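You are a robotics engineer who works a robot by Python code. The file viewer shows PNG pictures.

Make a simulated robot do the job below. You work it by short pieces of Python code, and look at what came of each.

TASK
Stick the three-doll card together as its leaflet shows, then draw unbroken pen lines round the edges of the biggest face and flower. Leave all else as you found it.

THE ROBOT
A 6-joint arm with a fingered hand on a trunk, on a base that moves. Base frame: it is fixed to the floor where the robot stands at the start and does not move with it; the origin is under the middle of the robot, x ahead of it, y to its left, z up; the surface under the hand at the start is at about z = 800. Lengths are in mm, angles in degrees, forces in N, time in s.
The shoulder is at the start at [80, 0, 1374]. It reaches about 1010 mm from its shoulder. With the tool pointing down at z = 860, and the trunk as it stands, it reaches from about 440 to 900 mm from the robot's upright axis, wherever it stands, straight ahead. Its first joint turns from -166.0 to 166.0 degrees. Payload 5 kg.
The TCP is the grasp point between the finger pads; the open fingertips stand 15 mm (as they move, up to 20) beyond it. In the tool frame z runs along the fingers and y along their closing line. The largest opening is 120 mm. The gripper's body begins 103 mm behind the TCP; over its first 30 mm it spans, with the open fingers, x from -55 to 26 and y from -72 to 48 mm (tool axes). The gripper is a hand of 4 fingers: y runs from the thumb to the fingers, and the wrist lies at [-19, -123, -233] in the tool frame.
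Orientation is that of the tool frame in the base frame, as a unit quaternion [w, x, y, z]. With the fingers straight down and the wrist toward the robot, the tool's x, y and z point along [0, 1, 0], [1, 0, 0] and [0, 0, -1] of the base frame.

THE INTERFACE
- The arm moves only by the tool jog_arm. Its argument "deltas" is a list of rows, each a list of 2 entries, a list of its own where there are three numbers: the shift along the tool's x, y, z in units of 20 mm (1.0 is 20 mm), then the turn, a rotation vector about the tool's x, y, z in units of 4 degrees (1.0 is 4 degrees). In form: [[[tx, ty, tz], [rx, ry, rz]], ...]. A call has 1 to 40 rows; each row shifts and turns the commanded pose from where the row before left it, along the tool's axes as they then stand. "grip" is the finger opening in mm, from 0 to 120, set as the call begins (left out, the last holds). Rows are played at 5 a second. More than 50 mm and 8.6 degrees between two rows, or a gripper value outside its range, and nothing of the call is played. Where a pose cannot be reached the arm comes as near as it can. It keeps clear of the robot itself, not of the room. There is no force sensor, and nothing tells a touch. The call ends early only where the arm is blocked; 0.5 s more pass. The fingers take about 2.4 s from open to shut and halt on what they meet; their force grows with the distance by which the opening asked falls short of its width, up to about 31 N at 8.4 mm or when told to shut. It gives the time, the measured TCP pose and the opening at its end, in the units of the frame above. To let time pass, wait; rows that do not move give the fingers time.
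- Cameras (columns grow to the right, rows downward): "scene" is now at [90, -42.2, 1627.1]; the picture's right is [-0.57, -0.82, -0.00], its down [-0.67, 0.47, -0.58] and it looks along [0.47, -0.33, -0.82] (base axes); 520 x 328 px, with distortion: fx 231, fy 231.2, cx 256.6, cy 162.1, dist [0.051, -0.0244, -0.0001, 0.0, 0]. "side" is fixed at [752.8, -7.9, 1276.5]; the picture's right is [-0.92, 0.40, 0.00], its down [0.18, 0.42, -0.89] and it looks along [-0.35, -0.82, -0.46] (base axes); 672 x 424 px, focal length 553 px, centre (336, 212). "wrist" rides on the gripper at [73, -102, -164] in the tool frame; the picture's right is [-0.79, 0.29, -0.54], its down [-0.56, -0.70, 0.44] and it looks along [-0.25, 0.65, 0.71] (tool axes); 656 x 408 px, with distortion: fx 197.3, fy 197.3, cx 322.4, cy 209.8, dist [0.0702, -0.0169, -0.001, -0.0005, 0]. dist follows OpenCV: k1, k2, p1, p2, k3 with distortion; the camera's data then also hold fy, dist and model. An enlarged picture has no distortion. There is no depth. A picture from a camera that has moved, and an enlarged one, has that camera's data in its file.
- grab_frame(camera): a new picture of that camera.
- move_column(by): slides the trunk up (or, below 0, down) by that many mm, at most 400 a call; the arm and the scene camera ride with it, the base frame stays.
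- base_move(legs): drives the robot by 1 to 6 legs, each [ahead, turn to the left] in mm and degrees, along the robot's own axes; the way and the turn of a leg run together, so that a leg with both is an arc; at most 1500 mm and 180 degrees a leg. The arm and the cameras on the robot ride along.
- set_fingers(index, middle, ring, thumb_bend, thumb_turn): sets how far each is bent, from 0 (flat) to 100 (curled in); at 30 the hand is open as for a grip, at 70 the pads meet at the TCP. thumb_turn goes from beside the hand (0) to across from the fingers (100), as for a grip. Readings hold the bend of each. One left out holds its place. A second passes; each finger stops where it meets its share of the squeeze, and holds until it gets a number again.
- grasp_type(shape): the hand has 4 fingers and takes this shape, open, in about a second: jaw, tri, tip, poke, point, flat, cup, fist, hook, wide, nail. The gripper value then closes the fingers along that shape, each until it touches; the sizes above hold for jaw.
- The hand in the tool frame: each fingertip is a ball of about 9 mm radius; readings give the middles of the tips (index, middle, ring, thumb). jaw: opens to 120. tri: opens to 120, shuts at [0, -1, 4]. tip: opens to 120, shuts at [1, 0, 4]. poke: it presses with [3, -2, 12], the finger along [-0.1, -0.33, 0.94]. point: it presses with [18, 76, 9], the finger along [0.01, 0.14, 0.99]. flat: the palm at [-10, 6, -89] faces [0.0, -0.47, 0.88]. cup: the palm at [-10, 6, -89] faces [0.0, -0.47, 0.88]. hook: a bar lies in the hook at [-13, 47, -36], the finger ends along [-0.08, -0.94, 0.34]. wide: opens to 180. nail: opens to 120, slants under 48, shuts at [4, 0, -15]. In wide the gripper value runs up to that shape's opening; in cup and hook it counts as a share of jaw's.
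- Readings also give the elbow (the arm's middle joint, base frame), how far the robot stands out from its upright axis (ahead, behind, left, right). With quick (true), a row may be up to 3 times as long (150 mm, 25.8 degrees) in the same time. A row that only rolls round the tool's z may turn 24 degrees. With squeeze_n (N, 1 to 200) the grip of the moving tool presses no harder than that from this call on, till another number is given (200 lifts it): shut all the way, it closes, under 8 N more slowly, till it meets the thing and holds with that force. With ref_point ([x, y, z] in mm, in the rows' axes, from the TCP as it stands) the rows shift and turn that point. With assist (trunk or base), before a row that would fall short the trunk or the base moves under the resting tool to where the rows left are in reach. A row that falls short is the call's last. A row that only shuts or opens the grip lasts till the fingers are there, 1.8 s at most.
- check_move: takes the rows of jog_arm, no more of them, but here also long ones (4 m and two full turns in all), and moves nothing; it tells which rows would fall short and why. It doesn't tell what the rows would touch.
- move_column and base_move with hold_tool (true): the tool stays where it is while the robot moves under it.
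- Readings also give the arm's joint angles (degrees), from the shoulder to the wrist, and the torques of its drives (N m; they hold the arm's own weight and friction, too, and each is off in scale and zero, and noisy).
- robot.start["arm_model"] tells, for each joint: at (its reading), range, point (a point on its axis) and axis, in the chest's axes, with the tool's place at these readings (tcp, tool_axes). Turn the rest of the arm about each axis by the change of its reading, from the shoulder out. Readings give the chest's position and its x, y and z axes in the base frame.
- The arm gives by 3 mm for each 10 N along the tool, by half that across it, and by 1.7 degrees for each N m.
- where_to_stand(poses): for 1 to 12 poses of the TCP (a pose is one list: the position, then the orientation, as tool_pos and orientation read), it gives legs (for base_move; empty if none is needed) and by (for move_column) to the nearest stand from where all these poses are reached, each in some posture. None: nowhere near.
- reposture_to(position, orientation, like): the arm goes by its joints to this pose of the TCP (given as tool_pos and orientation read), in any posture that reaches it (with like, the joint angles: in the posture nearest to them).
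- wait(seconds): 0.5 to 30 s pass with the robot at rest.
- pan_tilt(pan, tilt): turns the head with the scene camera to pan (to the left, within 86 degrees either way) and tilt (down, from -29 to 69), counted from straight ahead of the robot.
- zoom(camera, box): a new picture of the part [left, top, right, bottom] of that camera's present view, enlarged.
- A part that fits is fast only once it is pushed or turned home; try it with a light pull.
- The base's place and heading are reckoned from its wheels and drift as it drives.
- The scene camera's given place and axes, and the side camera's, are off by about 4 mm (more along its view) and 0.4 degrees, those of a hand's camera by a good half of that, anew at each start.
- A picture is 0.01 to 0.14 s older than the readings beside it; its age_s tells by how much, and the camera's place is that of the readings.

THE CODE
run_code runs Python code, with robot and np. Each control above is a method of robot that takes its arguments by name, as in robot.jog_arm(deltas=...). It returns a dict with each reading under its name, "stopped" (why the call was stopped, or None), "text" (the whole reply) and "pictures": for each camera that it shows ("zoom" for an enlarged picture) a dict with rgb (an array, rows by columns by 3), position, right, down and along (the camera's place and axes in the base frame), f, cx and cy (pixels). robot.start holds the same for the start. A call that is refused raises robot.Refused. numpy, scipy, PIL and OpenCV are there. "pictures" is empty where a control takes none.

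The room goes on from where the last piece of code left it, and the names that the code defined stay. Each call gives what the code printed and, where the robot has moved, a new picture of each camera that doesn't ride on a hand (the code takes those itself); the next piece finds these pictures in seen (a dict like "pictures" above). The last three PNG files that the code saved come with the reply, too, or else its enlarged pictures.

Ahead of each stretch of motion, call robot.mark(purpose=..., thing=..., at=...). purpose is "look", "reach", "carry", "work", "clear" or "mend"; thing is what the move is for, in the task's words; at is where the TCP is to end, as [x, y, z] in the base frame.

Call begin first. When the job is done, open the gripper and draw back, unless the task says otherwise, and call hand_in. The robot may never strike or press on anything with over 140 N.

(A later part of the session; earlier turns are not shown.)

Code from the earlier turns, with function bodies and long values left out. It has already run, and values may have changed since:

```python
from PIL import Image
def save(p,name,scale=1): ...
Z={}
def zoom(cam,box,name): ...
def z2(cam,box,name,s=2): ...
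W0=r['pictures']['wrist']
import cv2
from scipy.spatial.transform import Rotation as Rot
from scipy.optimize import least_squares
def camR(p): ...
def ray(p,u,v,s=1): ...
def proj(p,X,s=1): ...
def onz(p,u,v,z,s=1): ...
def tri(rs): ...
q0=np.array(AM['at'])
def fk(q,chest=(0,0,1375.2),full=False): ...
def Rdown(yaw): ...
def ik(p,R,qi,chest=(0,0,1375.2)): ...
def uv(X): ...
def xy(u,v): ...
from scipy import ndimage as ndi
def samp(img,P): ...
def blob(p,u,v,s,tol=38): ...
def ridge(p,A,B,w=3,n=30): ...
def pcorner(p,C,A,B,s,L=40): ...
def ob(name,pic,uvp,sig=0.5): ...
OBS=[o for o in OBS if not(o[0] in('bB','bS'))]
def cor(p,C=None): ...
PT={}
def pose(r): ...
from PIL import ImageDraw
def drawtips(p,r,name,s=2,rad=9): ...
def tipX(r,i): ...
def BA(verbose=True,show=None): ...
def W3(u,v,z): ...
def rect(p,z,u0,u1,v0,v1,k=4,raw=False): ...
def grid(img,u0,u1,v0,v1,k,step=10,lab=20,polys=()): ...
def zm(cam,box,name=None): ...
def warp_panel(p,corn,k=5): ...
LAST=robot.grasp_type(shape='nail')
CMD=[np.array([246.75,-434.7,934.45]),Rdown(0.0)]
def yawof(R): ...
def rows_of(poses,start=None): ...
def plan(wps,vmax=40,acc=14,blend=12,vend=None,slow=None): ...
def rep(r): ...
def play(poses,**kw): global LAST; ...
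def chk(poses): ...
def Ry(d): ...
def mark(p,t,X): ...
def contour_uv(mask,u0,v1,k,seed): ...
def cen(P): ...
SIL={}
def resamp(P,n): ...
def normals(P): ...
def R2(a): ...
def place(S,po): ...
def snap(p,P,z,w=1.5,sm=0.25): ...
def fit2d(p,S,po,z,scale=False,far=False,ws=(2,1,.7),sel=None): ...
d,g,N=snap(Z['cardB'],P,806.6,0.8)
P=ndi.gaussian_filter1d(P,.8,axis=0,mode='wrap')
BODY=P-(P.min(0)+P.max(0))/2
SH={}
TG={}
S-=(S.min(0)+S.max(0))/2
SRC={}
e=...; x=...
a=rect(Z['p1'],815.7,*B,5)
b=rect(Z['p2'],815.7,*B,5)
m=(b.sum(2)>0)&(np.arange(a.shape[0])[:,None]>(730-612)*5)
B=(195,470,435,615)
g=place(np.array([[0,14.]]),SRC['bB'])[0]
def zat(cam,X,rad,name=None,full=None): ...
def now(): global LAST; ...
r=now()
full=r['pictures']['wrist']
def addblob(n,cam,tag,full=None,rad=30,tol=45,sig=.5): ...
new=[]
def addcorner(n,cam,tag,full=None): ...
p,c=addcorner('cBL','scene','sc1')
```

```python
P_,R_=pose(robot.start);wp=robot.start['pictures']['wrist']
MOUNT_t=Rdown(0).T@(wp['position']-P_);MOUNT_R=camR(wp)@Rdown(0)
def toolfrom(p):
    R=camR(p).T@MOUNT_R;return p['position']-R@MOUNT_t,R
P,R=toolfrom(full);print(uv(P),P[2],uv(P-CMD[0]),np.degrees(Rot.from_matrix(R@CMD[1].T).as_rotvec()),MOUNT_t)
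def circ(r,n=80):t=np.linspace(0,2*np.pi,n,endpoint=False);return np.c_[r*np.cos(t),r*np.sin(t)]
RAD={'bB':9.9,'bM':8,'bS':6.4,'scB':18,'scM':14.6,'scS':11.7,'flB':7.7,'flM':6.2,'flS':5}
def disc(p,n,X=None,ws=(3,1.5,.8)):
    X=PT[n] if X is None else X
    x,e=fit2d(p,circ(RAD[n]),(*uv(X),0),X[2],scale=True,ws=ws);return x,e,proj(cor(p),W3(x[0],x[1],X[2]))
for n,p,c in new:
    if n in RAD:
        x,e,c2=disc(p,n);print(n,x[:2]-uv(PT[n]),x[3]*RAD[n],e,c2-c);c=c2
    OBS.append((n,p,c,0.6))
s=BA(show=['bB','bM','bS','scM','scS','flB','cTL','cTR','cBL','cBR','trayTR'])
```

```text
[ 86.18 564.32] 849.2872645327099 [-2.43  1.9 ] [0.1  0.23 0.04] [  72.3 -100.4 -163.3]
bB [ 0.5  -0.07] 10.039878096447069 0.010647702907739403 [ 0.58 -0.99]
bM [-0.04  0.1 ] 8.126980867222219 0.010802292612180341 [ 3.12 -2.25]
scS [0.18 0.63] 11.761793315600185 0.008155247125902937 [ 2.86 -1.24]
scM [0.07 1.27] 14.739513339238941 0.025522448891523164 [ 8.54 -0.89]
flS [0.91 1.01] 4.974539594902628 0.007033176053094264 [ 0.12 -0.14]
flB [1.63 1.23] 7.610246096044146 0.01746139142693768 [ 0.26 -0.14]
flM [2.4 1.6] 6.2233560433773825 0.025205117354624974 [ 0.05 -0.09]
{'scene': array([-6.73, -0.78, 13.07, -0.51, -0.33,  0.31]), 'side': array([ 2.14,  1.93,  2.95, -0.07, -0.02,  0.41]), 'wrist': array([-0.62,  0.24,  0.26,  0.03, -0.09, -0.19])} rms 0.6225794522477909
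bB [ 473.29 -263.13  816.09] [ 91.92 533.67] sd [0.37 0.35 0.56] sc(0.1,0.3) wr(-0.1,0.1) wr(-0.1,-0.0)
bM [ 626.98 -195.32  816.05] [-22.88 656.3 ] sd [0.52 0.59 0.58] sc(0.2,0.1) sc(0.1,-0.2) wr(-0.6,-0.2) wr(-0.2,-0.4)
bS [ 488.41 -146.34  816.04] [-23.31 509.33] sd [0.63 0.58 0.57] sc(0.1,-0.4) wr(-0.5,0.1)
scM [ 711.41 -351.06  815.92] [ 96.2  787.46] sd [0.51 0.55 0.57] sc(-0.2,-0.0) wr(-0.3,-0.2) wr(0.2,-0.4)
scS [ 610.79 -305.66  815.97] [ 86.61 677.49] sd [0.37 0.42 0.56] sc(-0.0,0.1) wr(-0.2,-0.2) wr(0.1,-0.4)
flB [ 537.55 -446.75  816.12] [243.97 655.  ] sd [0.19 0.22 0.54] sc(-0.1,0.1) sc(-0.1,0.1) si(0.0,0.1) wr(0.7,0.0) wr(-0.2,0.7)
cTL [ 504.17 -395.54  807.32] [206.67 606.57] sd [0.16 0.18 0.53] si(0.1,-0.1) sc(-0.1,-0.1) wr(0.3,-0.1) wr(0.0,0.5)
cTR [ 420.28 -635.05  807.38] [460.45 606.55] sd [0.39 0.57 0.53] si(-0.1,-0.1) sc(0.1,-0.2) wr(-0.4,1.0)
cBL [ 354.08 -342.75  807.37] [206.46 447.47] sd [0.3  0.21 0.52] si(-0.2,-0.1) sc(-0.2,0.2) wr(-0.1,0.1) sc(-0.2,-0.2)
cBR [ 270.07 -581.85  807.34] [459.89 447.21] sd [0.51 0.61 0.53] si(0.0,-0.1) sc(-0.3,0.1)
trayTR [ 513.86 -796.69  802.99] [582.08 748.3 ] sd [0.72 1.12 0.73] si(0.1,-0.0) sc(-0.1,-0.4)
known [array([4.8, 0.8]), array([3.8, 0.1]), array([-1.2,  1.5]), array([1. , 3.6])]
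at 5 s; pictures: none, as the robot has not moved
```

```python
for nm,p,rr in(('start',wp,robot.start),('W0',W0,robot.start),('wa',Z['wa'],robot.start),('w1',Z['w1'],LAST),('full',full,LAST)):
    P,R=pose(rr);print(nm,p['position'],R.T@(p['position']-P),np.round(camR(p)@R,4).ravel().tolist(),p['age_s'])
print(LAST['text']);print(robot.start['orientation'],LAST['orientation'],LAST['tool_pos'])
print({k:v for k,v in Z['sc1'].items() if k!='rgb'})
T=fk(np.array(LAST['joint angles']),LAST['chest position']);print(T[:3,3],uv(T[:3,3]),np.degrees(Rot.from_matrix(T[:3,:3]@CMD[1].T).as_rotvec()))
print(fk(q0,robot.start['chest position'])[:3,3])
```

```text
start [ 146.4 -362.4 1097.7] [  72.3 -100.4 -163.3] [-0.7895, 0.2897, -0.541, -0.5601, -0.7004, 0.4424, -0.2507, 0.6523, 0.7153] 0.101
W0 [ 146.4 -362.4 1097.7] [  72.3 -100.4 -163.3] [-0.7895, 0.2897, -0.541, -0.5601, -0.7004, 0.4424, -0.2507, 0.6523, 0.7153] 0.101
wa [ 146.4 -362.4 1097.7] [  72.3 -100.4 -163.3] [-0.7895, 0.2897, -0.541, -0.5601, -0.7004, 0.4424, -0.2507, 0.6523, 0.7153] 0.101
w1 [ 607.3 -198.9 1012.3] [  72.08 -102.59 -164.28] [-0.7886, 0.2917, -0.5413, -0.5624, -0.6982, 0.4431, -0.2487, 0.6538, 0.7146] 0.077
full [ 607.3 -198.9 1012.3] [  72.08 -102.59 -164.28] [-0.7886, 0.2917, -0.5413, -0.5624, -0.6982, 0.4431, -0.2487, 0.6538, 0.7146] 0.077
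time: 5.3
tool_pos: [503.4, -269.5, 848.2]
orientation: [-0.001, 0.984, -0.177, -0.002]
finger_gap: 69.1
shape: nail
bend: [48.0, 93.0, 95.0, 48.0, 100.0]
fingertips: [[0.0, 42.5, 1.7], [-12.0, -4.3, -56.1], [-32.4, -8.7, -65.8], [-3.2, -44.1, -0.4]]
joint angles: [18.3, 14.9, 0.0, 96.9, -39.2, -108.5, 77.9]
joint torques: [0.41, 22.11, -0.09, 10.18, -1.68, 0.23, -0.12]
elbow: [214.7, -46.1, 989.6]
joints allow a turn about the tool's z of: [10.0, -170.0]
trunk travel left (down, up): [-653.0, 187.0]
robot x, y, heading: [3.8, 2.3, 0.2]
stands out: [633.0, 296.0, 338.0, 342.0]
chest position: [-0.1, 0.1, 1375.2]
chest axes: [[1.0, 0.0, -0.0001], [0.0, 1.0, 0.0001], [0.0001, -0.0001, 1.0]]
head pan, tilt: [-35.0, 54.7]
[0.0, 0.707, 0.707, 0.0] [-0.001, 0.984, -0.177, -0.002] [503.4, -269.5, 848.2]
{'position': array([  90. ,  -42.1, 1627.1]), 'right': array([-0.57, -0.82, -0.  ]), 'down': array([-0.67,  0.47, -0.58]), 'along': array([ 0.47, -0.33, -0.82]), 'f': 1387.7, 'cx': 330.1, 'cy': 22.1, 'age_s': 0.08, 'cam': 'scene'}
[ 503.7  -269.33  848.74] [ 87.71 564.41] [0.16 0.04 0.03]
[ 247.6 -434.9  935.2]
at 5 s; pictures: none, as the robot has not moved
```

```python
OBS2=OBS[-len(new):];OBS=OBS[:-len(new)]
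s=BA(show=['cTL','cBR'])
WOBS={}  # stop -> dict(cmd, obs[(pic,X,pix,sig)], tips[(pic,tool xyz,pix,sig)], fixed[(pic,tool xyz,pix,sig)])
WOBS[0]=dict(cmd=(np.array([246.75,-434.7,934.45]),Rdown(0)),obs=[(o[1],PT[o[0]].copy(),o[2],o[3]) for o in OBS if o[1]['cam']=='wrist'],
  tips=[(Z['wb'],np.array(robot.start['fingertips'][0]),np.array([887,679])/2,2),(Z['wb'],np.array(robot.start['fingertips'][1]),np.array([1013,772])/2,3)],
  fixed=[(Z['hand1'],np.array(robot.start['fingertips'][3]),np.array([1030,530])/2,2),(Z['hand1'],np.array(robot.start['fingertips'][0]),np.array([437,723])/2,2)])
WOBS[1]=dict(cmd=(CMD[0].copy(),CMD[1].copy()),obs=[(o[1],PT[o[0]].copy(),o[2],o[3]) for o in OBS2 if o[1]['cam']=='wrist'],tips=[(Z['w1'],np.array(LAST['fingertips'][0]),np.array([768,133])/2,1.5)],fixed=[])
MT=np.array([72.6,-101.6,-163.8]);MR=camR({'right':[-0.789,0.2907,-0.541],'down':[-0.561,-0.6993,0.4427],'along':[-0.2497,0.653,0.715]})
HM=np.zeros(6);DW=np.zeros(6);DS={};C0=W3(260,580,810)
def rv(a):return Rot.from_rotvec(np.radians(a)).as_matrix()
def toolW(cmd,dw=None,ds=np.zeros(6)):
    dw=DW if dw is None else dw;Rw=rv(dw[3:]);return C0+Rw@(cmd[0]-C0)+dw[:3]+ds[:3],rv(ds[3:])@Rw@cmd[1]
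def wcam(p,T,hm=None):
    hm=HM if hm is None else hm;q={k:p[k] for k in('f','cx','cy','rgb')};q['position']=T[0]+T[1]@(MT+hm[:3]);q['right'],q['down'],q['along']=rv(hm[3:])@MR@T[1].T;return q
def handfit(verbose=True):
    ks=list(WOBS)
    def f(x):
        hm,dw=x[:6],x[6:12];r=[hm/np.array([2.5,2.5,2.5,.25,.25,.25]),dw/np.array([3,3,3,.3,.3,.3])]
        for i,k in enumerate(ks):
            ds=x[12+6*i:18+6*i];T=toolW(WOBS[k]['cmd'],dw,ds);r.append(ds/np.array([.5,.5,.4,.12,.12,.12]))
            for p,X,w,sg in WOBS[k]['obs']:r.append((proj(wcam(p,T,hm),X)-w)/sg)
            for p,t,w,sg in WOBS[k]['tips']:r.append((proj(wcam(p,T,hm),T[0]+T[1]@t)-w)/sg)
            for p,t,w,sg in WOBS[k]['fixed']:r.append((proj(cor(p),T[0]+T[1]@t)-w)/sg)
        return np.concatenate(r)
    s=least_squares(f,np.r_[HM,DW,np.concatenate([DS.get(k,np.zeros(6)) for k in ks])],method='lm');HM[:]=s.x[:6];DW[:]=s.x[6:12]
    for i,k in enumerate(ks):DS[k]=s.x[12+6*i:18+6*i].copy()
    if verbose:
        print('HM',HM,'DW uv',uv(DW[:3]),DW[2:],'rms',np.sqrt(np.mean(s.fun**2)))
        for k in ks[-4:]:
            T=toolW(WOBS[k]['cmd'],None,DS[k]);print(k,'ds',uv(DS[k][:3]),DS[k][2:],'world-cmd',uv(T[0]-WOBS[k]['cmd'][0]),(T[0]-WOBS[k]['cmd'][0])[2].round(2),'res',[(proj(wcam(p,T),X)-w).round(1).tolist() for p,X,w,sg in WOBS[k]['obs']],[(proj(wcam(p,T),T[0]+T[1]@t)-w).round(1).tolist() for p,t,w,sg in WOBS[k]['tips']],[(proj(cor(p),T[0]+T[1]@t)-w).round(1).tolist() for p,t,w,sg in WOBS[k]['fixed']])
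handfit()
_cor0=cor
def cor(p,C=None):
    return p['fix'] if 'fix' in p else _cor0(p,C)
def drawT(p,T,tips,name,s=2,polys=()):
    im=Image.fromarray(p['rgb']).resize((p['rgb'].shape[1]*s,p['rgb'].shape[0]*s),Image.LANCZOS);d=ImageDraw.Draw(im);c=cor(p)
    for t,rad in tips:
        X=T[0]+T[1]@np.array(t);n=X-c['position'];n/=np.linalg.norm(n);a=np.cross(n,[0,0,1.]);a/=np.linalg.norm(a);b=np.cross(n,a)
        th=np.linspace(0,2*np.pi,40);w=proj(c,X+rad*(np.cos(th)[:,None]*a+np.sin(th)[:,None]*b),s);d.line([tuple(x) for x in w],fill=(255,0,0),width=1)
    for P in polys:d.line([tuple(x) for x in proj(c,np.r_[P,P[:1]],s)],fill=(0,255,255),width=1)
    im.save(name)
def P3(n,po,z):P=place(SH[n],po);return W3(P[:,0],P[:,1],z)
T=toolW(CMD,None,DS[1]);Z['w1']['fix']=wcam(Z['w1'],T)
tp=[(LAST['fingertips'][0],9),(LAST['fingertips'][3],10)]
drawT(Z['w1'],T,tp,'a.png',2,[P3('bB',SRC['bB'],815.7)]);drawT(Z['sc1'],T,tp,'b.png',3,[P3('bB',SRC['bB'],815.7)])
```

```text
{'scene': array([-3.05, -2.06,  5.62, -0.41, -0.03,  0.25]), 'side': array([ 0.72,  1.7 , -0.12, -0.03, -0.12,  0.47]), 'wrist': array([-0.54,  1.36, -3.27, -0.07, -0.01, -0.11])} rms 0.36553370324203
cTL [ 504.44 -394.48  806.65] [205.59 606.47] sd [1.06 0.69 0.87] si(-0.0,0.1) sc(0.0,-0.1) wr(-0.1,0.1)
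cBR [ 268.93 -581.5   806.61] [459.94 446.01] sd [0.79 1.01 0.87] si(0.0,0.0)
known [array([-0.2,  0.9]), array([ 0.5, -0.6]), array([-0.6, -0.6]), array([0.6, 1. ])]
HM [ 0.44 -3.25 -0.55  0.04 -0.18  0.02] DW uv [-1.12  1.1 ] [ 0.18  0.22  0.01 -0.13] rms 0.6178171935430308
0 ds [ 0.37 -0.24] [ 0.01 -0.01  0.    0.06] world-cmd [-0.74  0.89] 0.25 res [[0.1, 0.1], [-0.1, -0.0], [0.1, -0.0], [-0.0, -0.0], [-0.2, -0.0], [0.0, -0.1], [-0.1, 0.2], [0.1, -0.0], [0.8, -0.4], [0.1, -0.3], [0.6, 0.8], [0.4, 0.0], [0.1, 0.2]] [[-0.0, -4.3], [0.8, -2.5]] [[-1.1, 1.3], [-1.2, -0.2]]
1 ds [-0.4   0.27] [-0.01  0.02  0.02 -0.09] world-cmd [-1.42  1.8 ] 0.81 res [[-0.8, -1.3], [-0.3, 0.5], [0.4, -0.1], [-0.3, 0.4], [0.5, -0.2], [0.3, 0.2], [0.5, 0.2], [-0.2, -0.2], [0.2, 0.4]] [[-0.2, 2.5]] []
at 5 s; pictures: a.png, b.png
```

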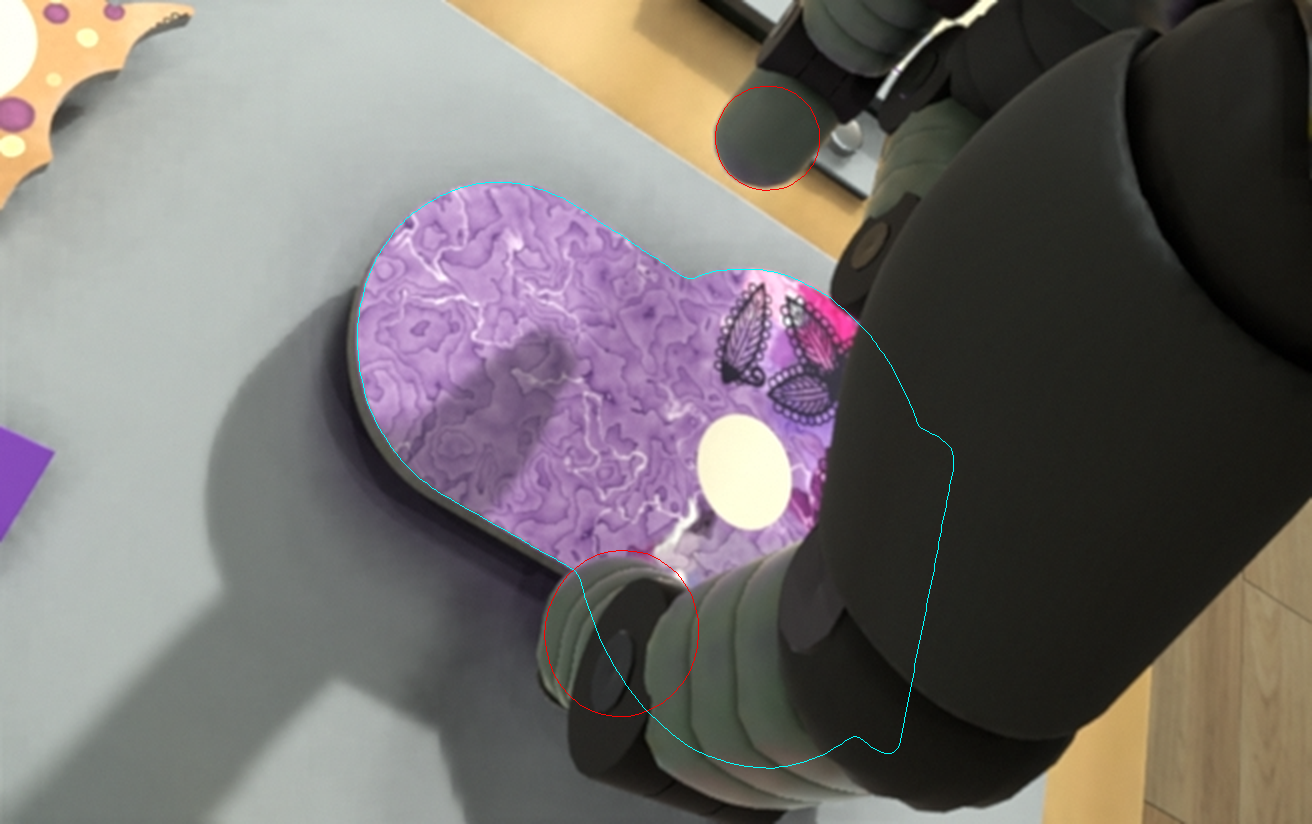

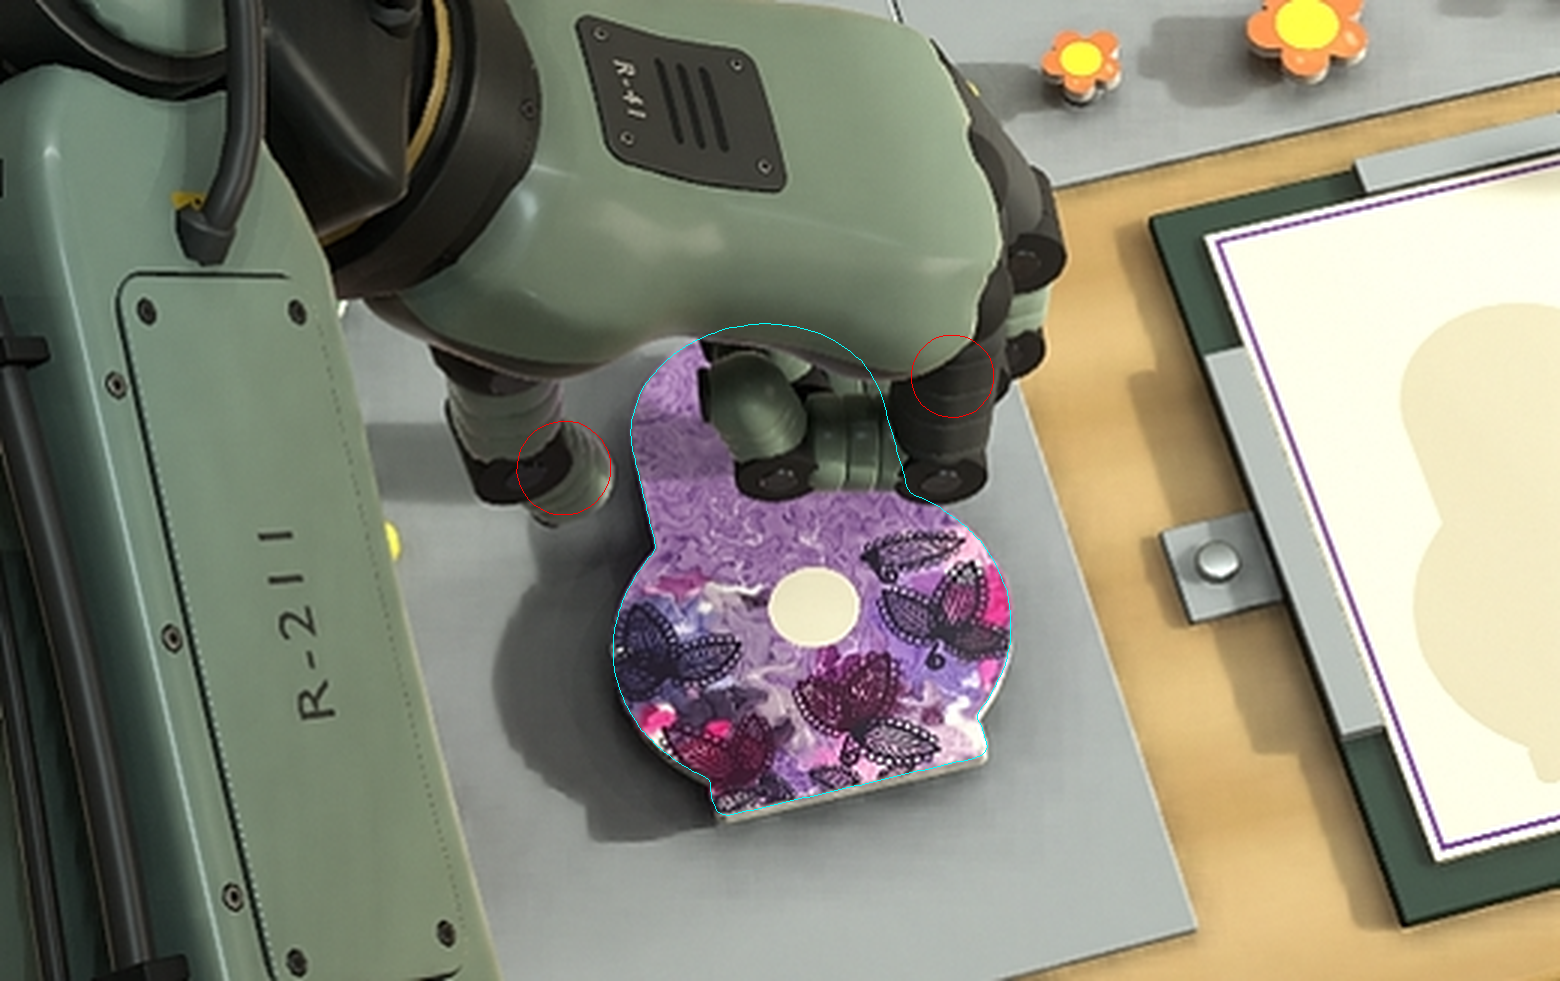

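```python
def Cm(u,v,z,yaw,ds=None,R=None):
    """commanded pose that puts the TCP at map point u,v,z"""
    X=W3(u,v,z)-(0 if ds is None else ds[:3]);Rw=rv(DW[3:])
    return C0+Rw.T@(X-C0-DW[:3]),Rw.T@(Ry(yaw) if R is None else R)
def fingers(g,n=1,**kw):return play([(CMD[0].copy(),CMD[1])]*n,grip=g,**kw)
g=place(np.array([[0.3,16.]]),SRC['bB'])[0]
r=play(plan([Cm(g[0],g[1],818.3,-90+SRC['bB'][2]-2,DS[1])],vmax=12,acc=6))
r=fingers(0,squeeze_n=8)
print(r['bend'])
save(zat('wrist',W3(88,562,818),55,'w2'),'a.png',2)
save(zat('scene',W3(88,555,818),60,'sc2'),'b.png',2)
```

```text
t 6.7 stop None uvz [ 91.13 564.55] 817.9 yaw -92.85 err uvz [0.65 1.89] 0.4 rot [-0.34  0.12 -0.02] gap 69.1 tips [0.0, 42.5, 1.7] [-3.2, -44.1, -0.4] chest 1375.2 j6 -105.4
t 9.8 stop None uvz [ 91.16 564.45] 818.0 yaw -92.85 err uvz [0.69 1.79] 0.5 rot [-0.34  0.12 -0.02] gap 0.1 tips [6.2, 6.0, -13.9] [3.4, -8.9, -15.8] chest 1375.2 j6 -105.4
[75.0, 93.0, 95.0, 54.0, 100.0]
at 10 s; pictures: scene, side, a.png, b.png
```

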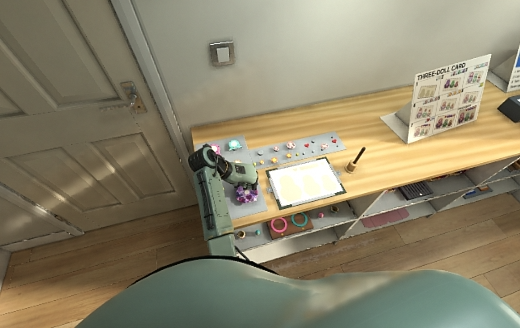

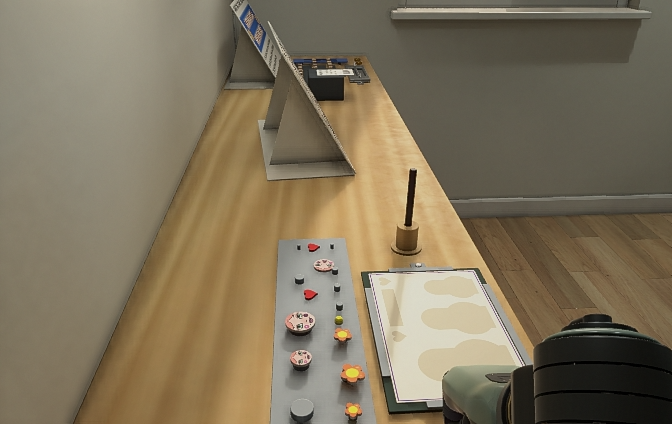

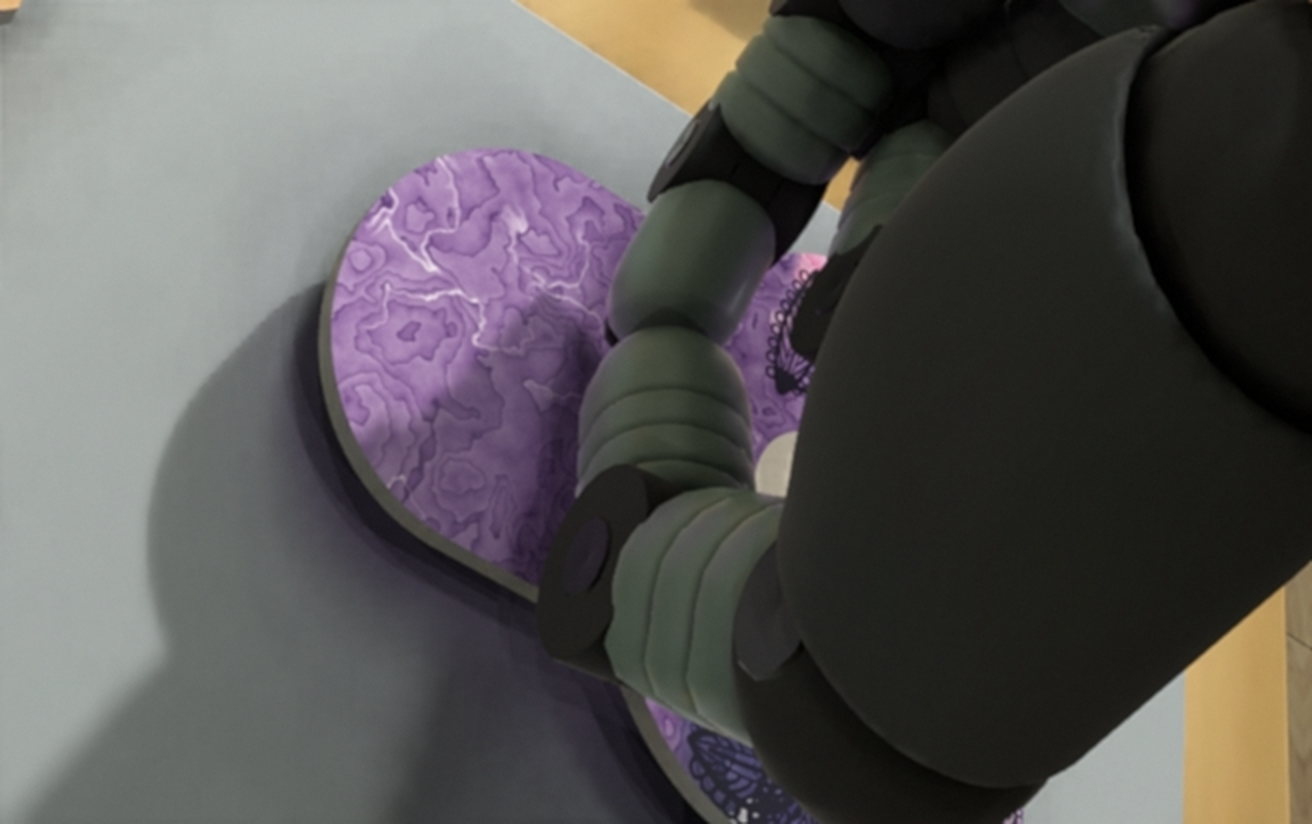

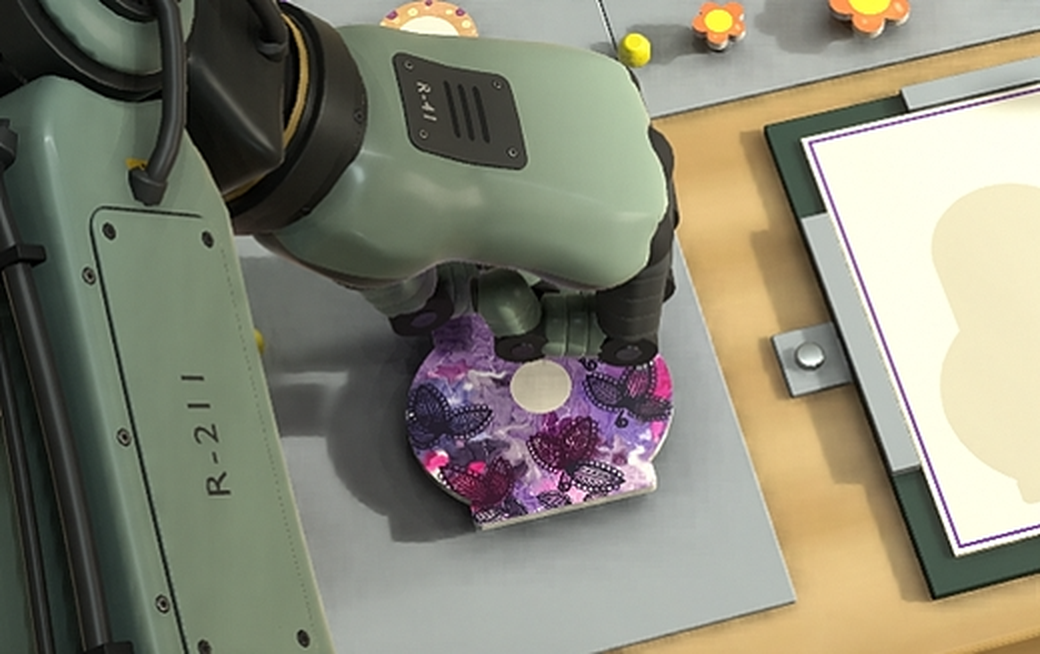

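```python
print(fit2d(Z['sc2'],SH['bB'],SRC['bB'],815.7,far=1.5,sel=lambda S:S[:,1]<-5),SRC['bB'])
mark('mend','big doll body',CMD[0])
TIPS={0:(LAST['fingertips'][0],LAST['fingertips'][3],0.1)}
for gp in(24,44,56,66):
    r=fingers(gp);TIPS[gp]=(r['fingertips'][0],r['fingertips'][3],r['finger_gap']);print(r['bend'])
    zat('wrist',W3(88,562,822),45,'g%d'%gp)
Image.fromarray(np.vstack([np.hstack([Z['g24']['rgb'],Z['g44']['rgb']]),np.hstack([Z['g56']['rgb'],Z['g66']['rgb']])])).save('a.png')
```

```text
(array([ 88.13, 548.48,  -0.66,   1.  ]), np.float64(0.2566113745372706)) [ 88.38 548.42  -0.95]
t 10.8 stop None uvz [ 91.16 564.45] 818.0 yaw -92.85 err uvz [0.69 1.79] 0.5 rot [-0.34  0.12 -0.02] gap 23.3 tips [3.8, 21.3, -15.0] [2.9, -21.8, -16.1] chest 1375.2 j6 -105.4
[72.0, 93.0, 95.0, 48.0, 100.0]
t 11.6 stop None uvz [ 91.16 564.45] 818.0 yaw -92.85 err uvz [0.69 1.79] 0.5 rot [-0.34  0.12 -0.02] gap 42.9 tips [2.3, 31.2, -13.9] [3.1, -31.2, -16.0] chest 1375.2 j6 -105.4
[66.0, 93.0, 95.0, 46.0, 100.0]
t 12.6 stop None uvz [ 91.16 564.45] 818.0 yaw -92.85 err uvz [0.69 1.79] 0.5 rot [-0.34  0.12 -0.02] gap 55.4 tips [0.8, 37.4, -9.3] [1.1, -37.7, -9.7] chest 1375.2 j6 -105.4
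[57.0, 93.0, 95.0, 40.0, 100.0]
t 13.4 stop None uvz [ 91.16 564.45] 818.0 yaw -92.85 err uvz [0.69 1.79] 0.5 rot [-0.34  0.12 -0.02] gap 65.4 tips [0.0, 42.0, 0.0] [0.8, -43.3, -1.7] chest 1375.2 j6 -105.4
[49.0, 93.0, 95.0, 45.0, 100.0]
at 13 s; pictures: scene, side, a.png
```

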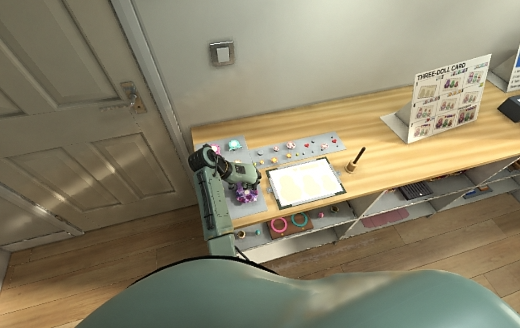

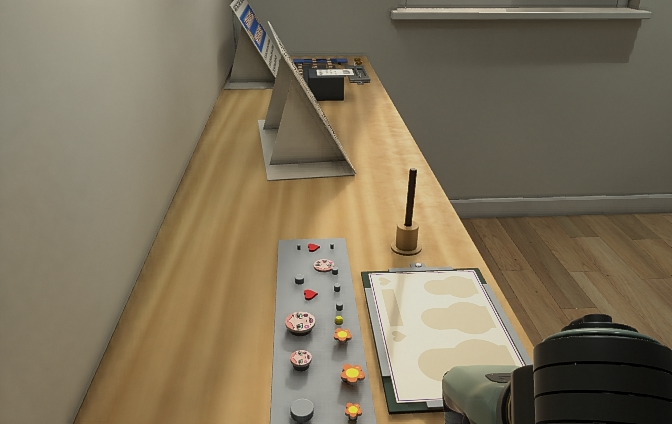

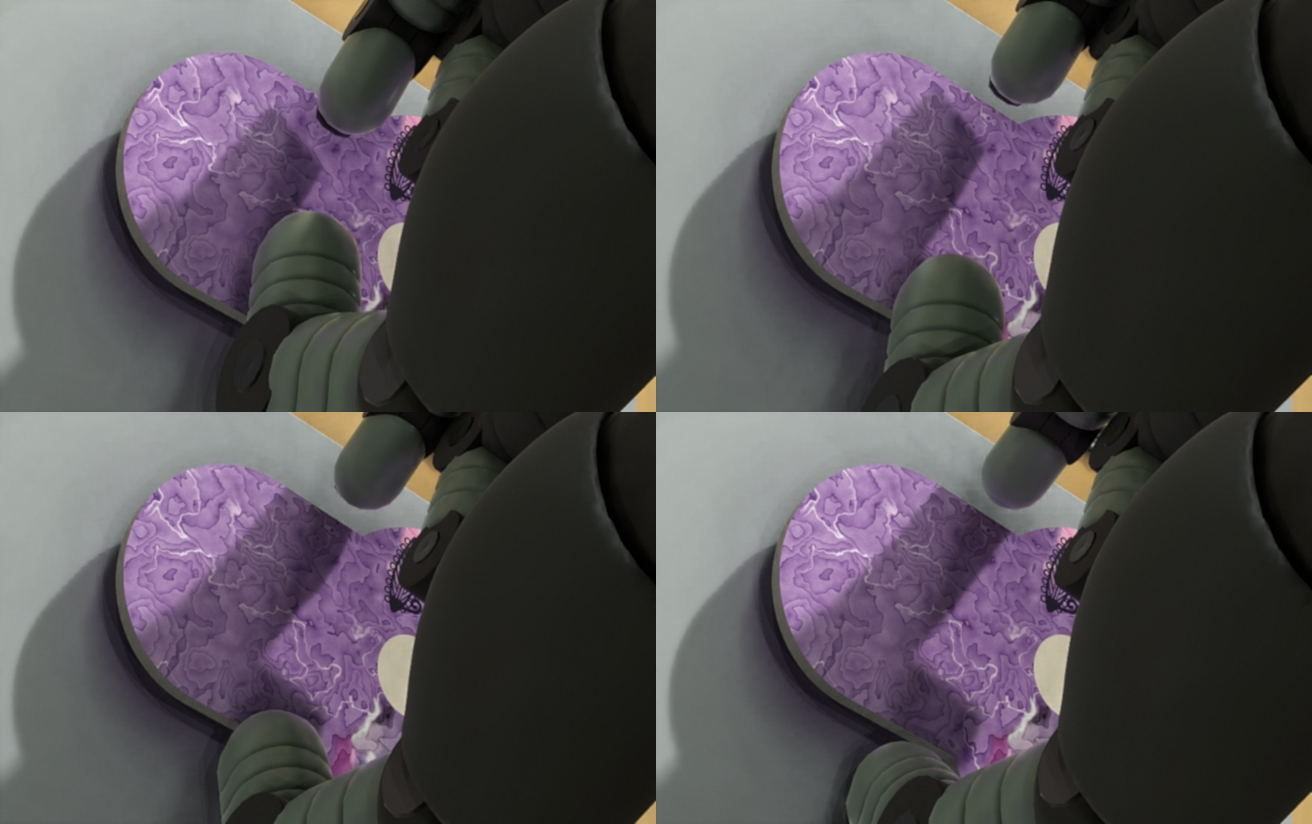

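```python
T=toolW(CMD,None,DS[1]);Z['g66']['fix']=wcam(Z['g66'],T)
x,e=fit2d(Z['g66'],SH['bB'],SRC['bB'],815.7,far=1.2,sel=lambda S:S[:,1]>15);print(x,e,place(np.array([[0,16.]]),x),uv(T[0]))
mark('reach','big doll body',W3(88.6,564.4,810))
g=place(np.array([[0.1,16.]]),x)[0]
r=play(plan([Cm(g[0],g[1],809.8,-90+SRC['bB'][2]-1,DS[1])],vmax=3,acc=2),grip=61)
r=fingers(0,squeeze_n=8)
print(r['bend'])
save(zat('wrist',W3(88,562,818),55,'w2'),'a.png',2)
save(zat('scene',W3(88,555,818),60,'sc2'),'b.png',2)
```

```text
[ 87.09 548.73  -1.27   1.  ] 0.09012137504660886 [[ 87.44 564.73]] [ 88.95 564.41]
t 14.9 stop None uvz [ 89.11 564.58] 809.2 yaw -91.9 err uvz [0.   1.59] 0.21 rot [-0.23  0.1  -0.08] gap 60.0 tips [-0.1, 40.4, -4.4] [-0.6, -39.8, -6.3] chest 1375.2 j6 -104.1
t 16.0 stop None uvz [ 89.01 564.55] 808.7 yaw -91.9 err uvz [-0.09  1.56] -0.29 rot [-0.23  0.1  -0.08] gap 50.4 tips [1.8, 34.0, -13.3] [2.2, -35.3, -13.6] chest 1375.2 j6 -104.0
[62.0, 96.0, 98.0, 42.0, 100.0]
at 16 s; pictures: scene, side, a.png, b.png
```

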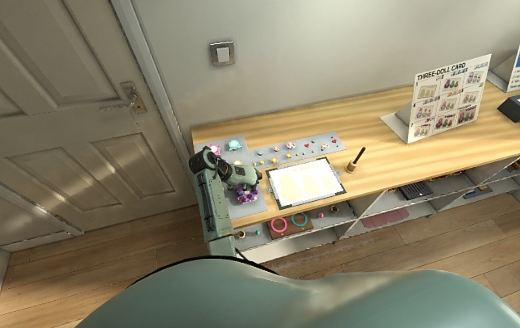

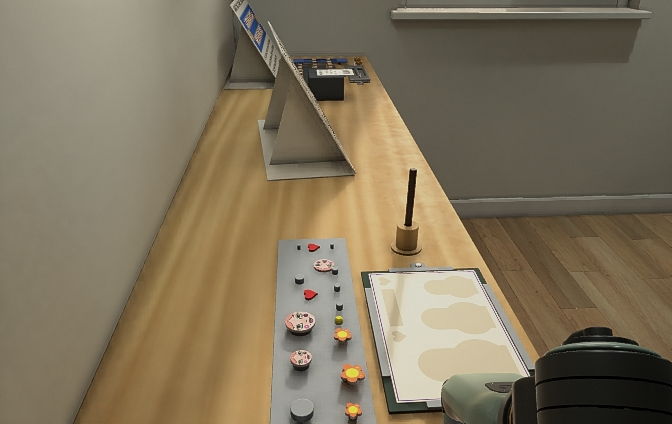

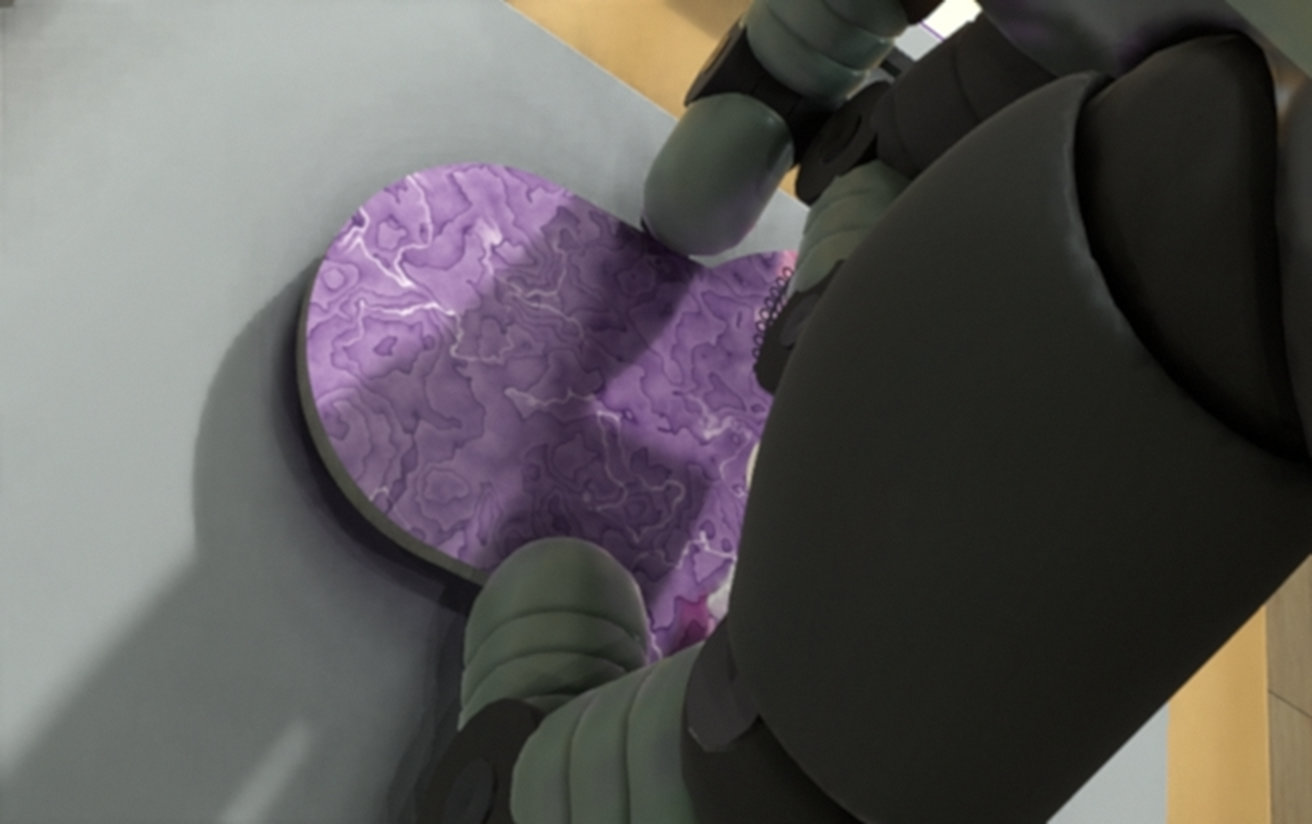

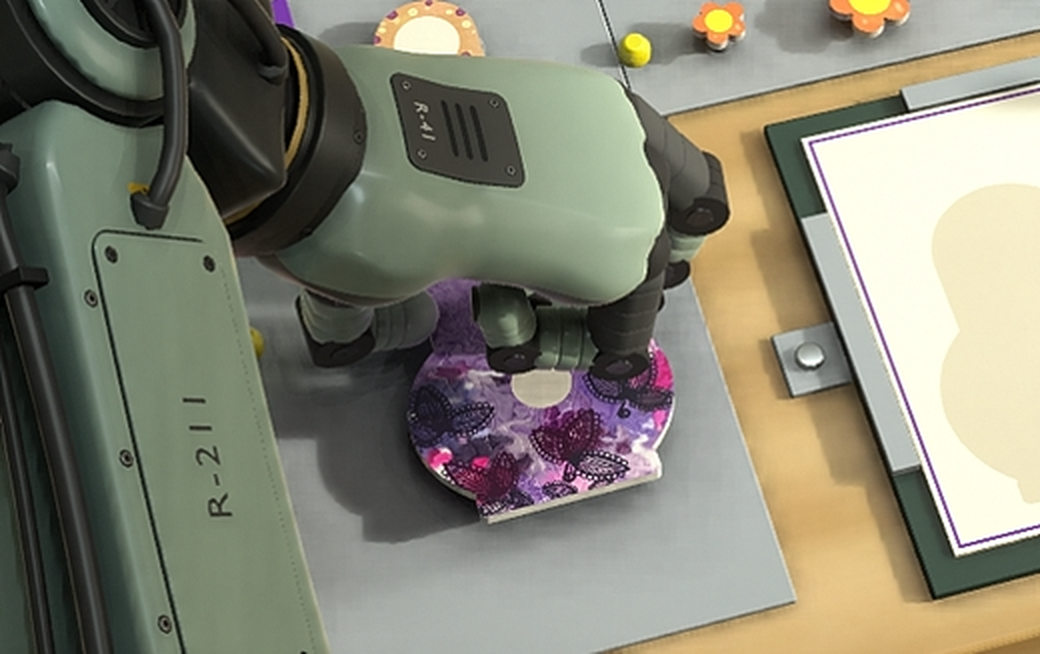

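```python
MUV=np.array([[*xy(1,0),0],[*xy(0,1),0],[0,0,1.]]).T   # uvz -> base
def PW(x,L):
    """x=(u,v,z,yaw,tiltu,tiltv); L local 2D/3D points -> base"""
    L=np.asarray(L,float)
    if L.shape[-1]==2:L=np.concatenate([L,np.zeros(L.shape[:-1]+(1,))],-1)
    R=rv([x[4],x[5],0])@rv([0,0,x[3]]);return (L@R.T+x[:3])@MUV.T
KT=4
def partimg(p,x,h):
    a=(np.arange(int(2*h*KT))+.5)/KT-h;U,V=np.meshgrid(a,-a);c=cor(p);w=proj(c,PW(x,np.stack([U,V],-1))).astype(np.float32)
    pxmm=c['f']/np.linalg.norm(PW(x,[0,0])-c['position']);src=p['rgb'].astype(np.float32)
    if pxmm>2.5:src=cv2.GaussianBlur(src,(0,0),pxmm*0.25)
    return cv2.remap(src,w[...,0]-.5,w[...,1]-.5,cv2.INTER_CUBIC,borderMode=cv2.BORDER_CONSTANT)
TPL={}
def mktpl(n,p,x):
    h=np.ceil(np.abs(SH[n]).max()+8);im=partimg(p,np.array(x,float),h);m=np.zeros(im.shape[:2],np.uint8)
    cv2.fillPoly(m,[np.round(np.c_[(SH[n][:,0]+h)*KT-.5,(h-SH[n][:,1])*KT-.5]).astype(np.int32)],1);TPL[n]=(im,m,h)
for n,pic in(('bB','p2'),('bM','p1'),('bS','p2')):mktpl(n,Z[pic],[*SRC[n][:2],815.7,SRC[n][2],0,0])
def matches(n,p,x,srch,ps=4.5,thr=.72):
    im,m,h=TPL[n];cur=partimg(p,x,h);r=int(ps*KT);s=int(srch*KT);me=cv2.erode(m,np.ones((2*r+3,2*r+3),np.uint8));out=[]
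    f=lambda a:np.log(np.clip(a,0,None)+15)
    im=f(im);cur=f(cur);st=max(int(r*.8),6)
    for i in range(r+s,im.shape[0]-r-s,st):
        for j in range(r+s,im.shape[1]-r-s,st):
            if not me[i,j]:continue
            t=im[i-r:i+r,j-r:j+r]
            if t.std((0,1)).max()<0.04:continue
            c=cv2.matchTemplate(cur[i-r-s:i+r+s,j-r-s:j+r+s],t,cv2.TM_CCOEFF_NORMED);a,b=np.unravel_index(c.argmax(),c.shape)
            if c[a,b]<thr or a in(0,2*s) or b in(0,2*s):continue
            hy=c[a-1,b]-2*c[a,b]+c[a+1,b];hx=c[a,b-1]-2*c[a,b]+c[a,b+1];hxy=(c[a+1,b+1]+c[a-1,b-1]-c[a+1,b-1]-c[a-1,b+1])/4;H=np.array([[hx,hxy],[hxy,hy]])
            if np.linalg.eigvalsh(H).max()>-0.004:continue
            d=-np.linalg.solve(H,[(c[a,b+1]-c[a,b-1])/2,(c[a+1,b]-c[a-1,b])/2])
            L=np.array([j/KT-h,h-i/KT]);out.append((L,L+np.array([b+d[0]-s,-(a+d[1]-s)])/KT))
    if not out:return np.zeros((0,2)),np.zeros((0,2))
    return np.array([o[0] for o in out]),proj(cor(p),PW(x,np.array([o[1] for o in out])))
def track(n,pics,x0,sig=(5,5,3,5,3,3),srchs=(5,2,1.2),ps=4.5,thr=.72):
    x=np.array(x0,float);x0=x.copy()
    for sr in srchs:
        M=[(cor(p),*matches(n,p,x,sr,ps,thr)) for p in pics]
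        def f(y):
            r=[(y-x0)/np.array(sig)*.3]
            for c,L,w in M:
                if len(L):r.append((proj(c,PW(y,L))-w).ravel()*np.linalg.norm(PW(y,[0,0])-c['position'])/c['f'])
            return np.concatenate(r)
        s=least_squares(f,x,loss='soft_l1',f_scale=.3);s=least_squares(f,s.x,loss='cauchy',f_scale=.3);x=s.x
    print(n,'pose',x,'n',[len(m[1]) for m in M],'med res',np.median(np.abs(s.fun[6:])).round(2) if len(s.fun)>6 else None)
    return x
def fixw(p,ds=None):
    p['fix']=wcam(p,toolW(CMD,None,np.zeros(6) if ds is None else ds));return p
fixw(Z['w2'],DS[1]+np.r_[xy(1.4,-.3),-.5,0,0,0])
x=track('bB',[Z['sc2'],Z['w2']],[88.2,548.5,816,-.8,0,0])
x1=track('bB',[Z['sc2']],x);x2=track('bB',[Z['w2']],x)
```

```text
bB pose [ 88.37 549.54 814.95   1.13  -4.39  -0.37] n [204, 59] med res 0.07
bB pose [ 88.01 548.62 816.21   1.4   -5.14   0.25] n [206] med res 0.02
bB pose [ 88.59 549.65 815.35   1.22  -5.19   0.67] n [60] med res 0.02
at 16 s; pictures: none, as the robot has not moved
```

```python
mark('carry','big doll body',W3(260,529.5,805))
r=play(plan([(CMD[0]+[0,0,22],CMD[1])],vmax=8,acc=5))
a=zat('scene',W3(88,550,838),62,'sc3');b=fixw(zat('wrist',W3(88,562,838),55,'w3'),DS[1]+np.r_[xy(1.4,-.3),0,0,0,0])
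x=track('bB',[a,b],x+[0,0,22,0,0,0]);x1=track('bB',[a],x);x2=track('bB',[b],x)
save(a,'a.png',2)
```

```text
t 17.3 stop None uvz [ 87.5  564.02] 830.5 yaw -91.9 err uvz [-1.6   1.03] -0.49 rot [-0.23  0.1  -0.08] gap 50.4 tips [1.8, 34.0, -13.3] [2.2, -35.3, -13.6] chest 1375.2 j6 -106.7
bB pose [ 87.86 549.65 837.73   0.92  -3.63  -0.29] n [219, 57] med res 0.1
bB pose [ 87.5  548.98 838.14   1.28  -4.87   0.51] n [220] med res 0.02
bB pose [ 88.67 549.75 838.02   1.21  -4.89   0.97] n [68] med res 0.02
at 17 s; pictures: scene, side, a.png
```

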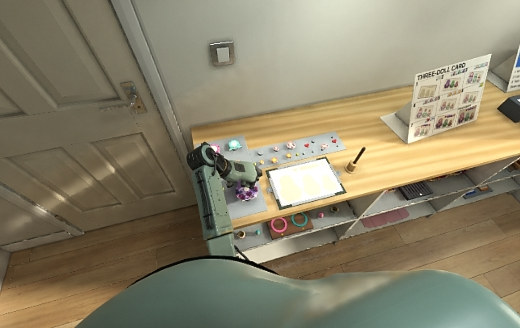

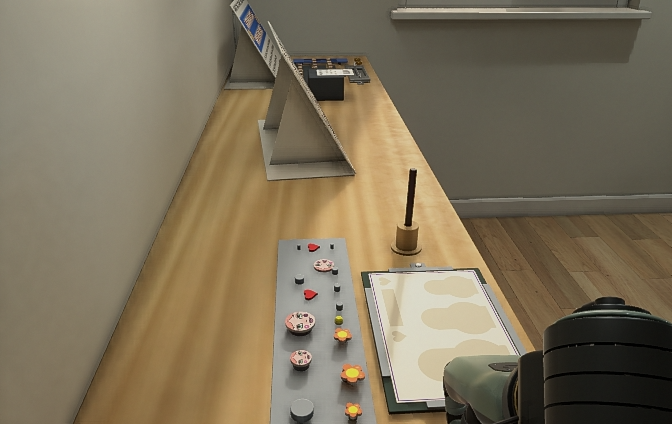

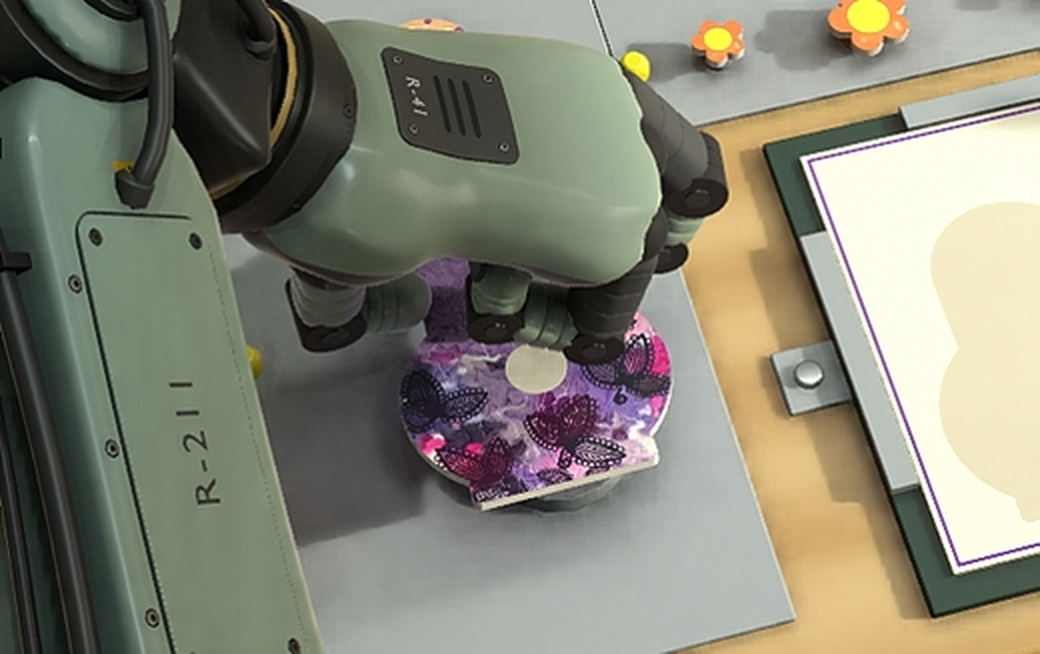

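```python
def RP(x):return MUV@rv([x[4],x[5],0])@rv([0,0,x[3]])
def moved(x,xt,cmd=None):
    cmd=cmd or CMD;Rw=rv(DW[3:]);T=toolW(cmd);dR=RP(xt)@RP(x).T
    P=MUV@np.array(xt[:3])+dR@(T[0]-MUV@np.array(x[:3]));return C0+Rw.T@(P-C0-DW[:3]),Rw.T@dR@T[1]
def tgt(n,z):return np.array([TG[n][0],TG[n][1],z,TG[n][2],0,0])
ZC=806.62
x=np.array([87.6,549.2,838,1.25,-4.85,0.5])
xt=tgt('bB',ZC+4+8);E=moved(x,xt);print(uv(E[0]),E[0][2])
pl=plan([(E[0]+[0,0,14]+np.r_[xy(-25,0),0],E[1]),E],vmax=35,acc=10);chk(pl)
r=play(pl)
def look(X,rad,tag,cams=('scene','side','wrist'),ds=None):
    out=[]
    for c in cams:
        p=zat(c,X,rad if c!='wrist' else rad*.9,tag+c)
        if c=='wrist':fixw(p,ds)
        out.append(p)
    return out
def sheet(ps,name,polys=(),s=1.0):
    ims=[]
    for p in ps:
        k=660/p['rgb'].shape[1]*s;im=Image.fromarray(p['rgb']).resize((int(660*s),int(416*s)),Image.LANCZOS);d=ImageDraw.Draw(im);ky=416*s/p['rgb'].shape[0]
        for P,col in polys:d.line([(a*k,b*ky) for a,b in proj(cor(p),np.r_[P,P[:1]])],fill=col,width=1)
        ims.append(np.array(im))
    while len(ims)%2:ims.append(np.zeros_like(ims[0]))
    Image.fromarray(np.vstack([np.hstack(ims[i:i+2]) for i in range(0,len(ims),2)])).save(name)
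ps=look(W3(260,513,815),62,'hB')
x=track('bB',ps[:2],xt);[track('bB',[p],x) for p in ps]
sheet(ps,'a.png',[(PW(x,SH['bB']),(0,255,255)),(PW(tgt('bB',ZC),SH['bB']),(255,0,0))],1.2)
```

```text
[262.03 528.15] 813.4998773039588
9 rows: every row is in reach
fingertips at the last pose, as now bent (base frame): [[401.0, -453.0, 827.0], [398.0, -412.0, 881.0], [379.0, -401.0, 888.0], [427.0, -390.0, 827.0]]
t 19.5 stop None uvz [262.24 528.26] 813.2 yaw -93.23 err uvz [0.21 0.11] -0.3 rot [ 0.15  0.15 -0.13] gap 50.4 tips [1.8, 34.0, -13.3] [2.2, -35.3, -13.6] chest 1375.2 j6 -89.4
bB pose [261.26 513.98 818.72   0.02   0.79   0.21] n [200, 181] med res 0.04
bB pose [261.28 514.03 818.6    0.07   0.6    0.31] n [200] med res 0.02
bB pose [260.96 514.07 818.94  -0.05   0.8    0.31] n [182] med res 0.01
bB pose [260.11 514.07 818.53  -0.01   0.69   0.39] n [97] med res 0.02
at 20 s; pictures: scene, side, a.png
```

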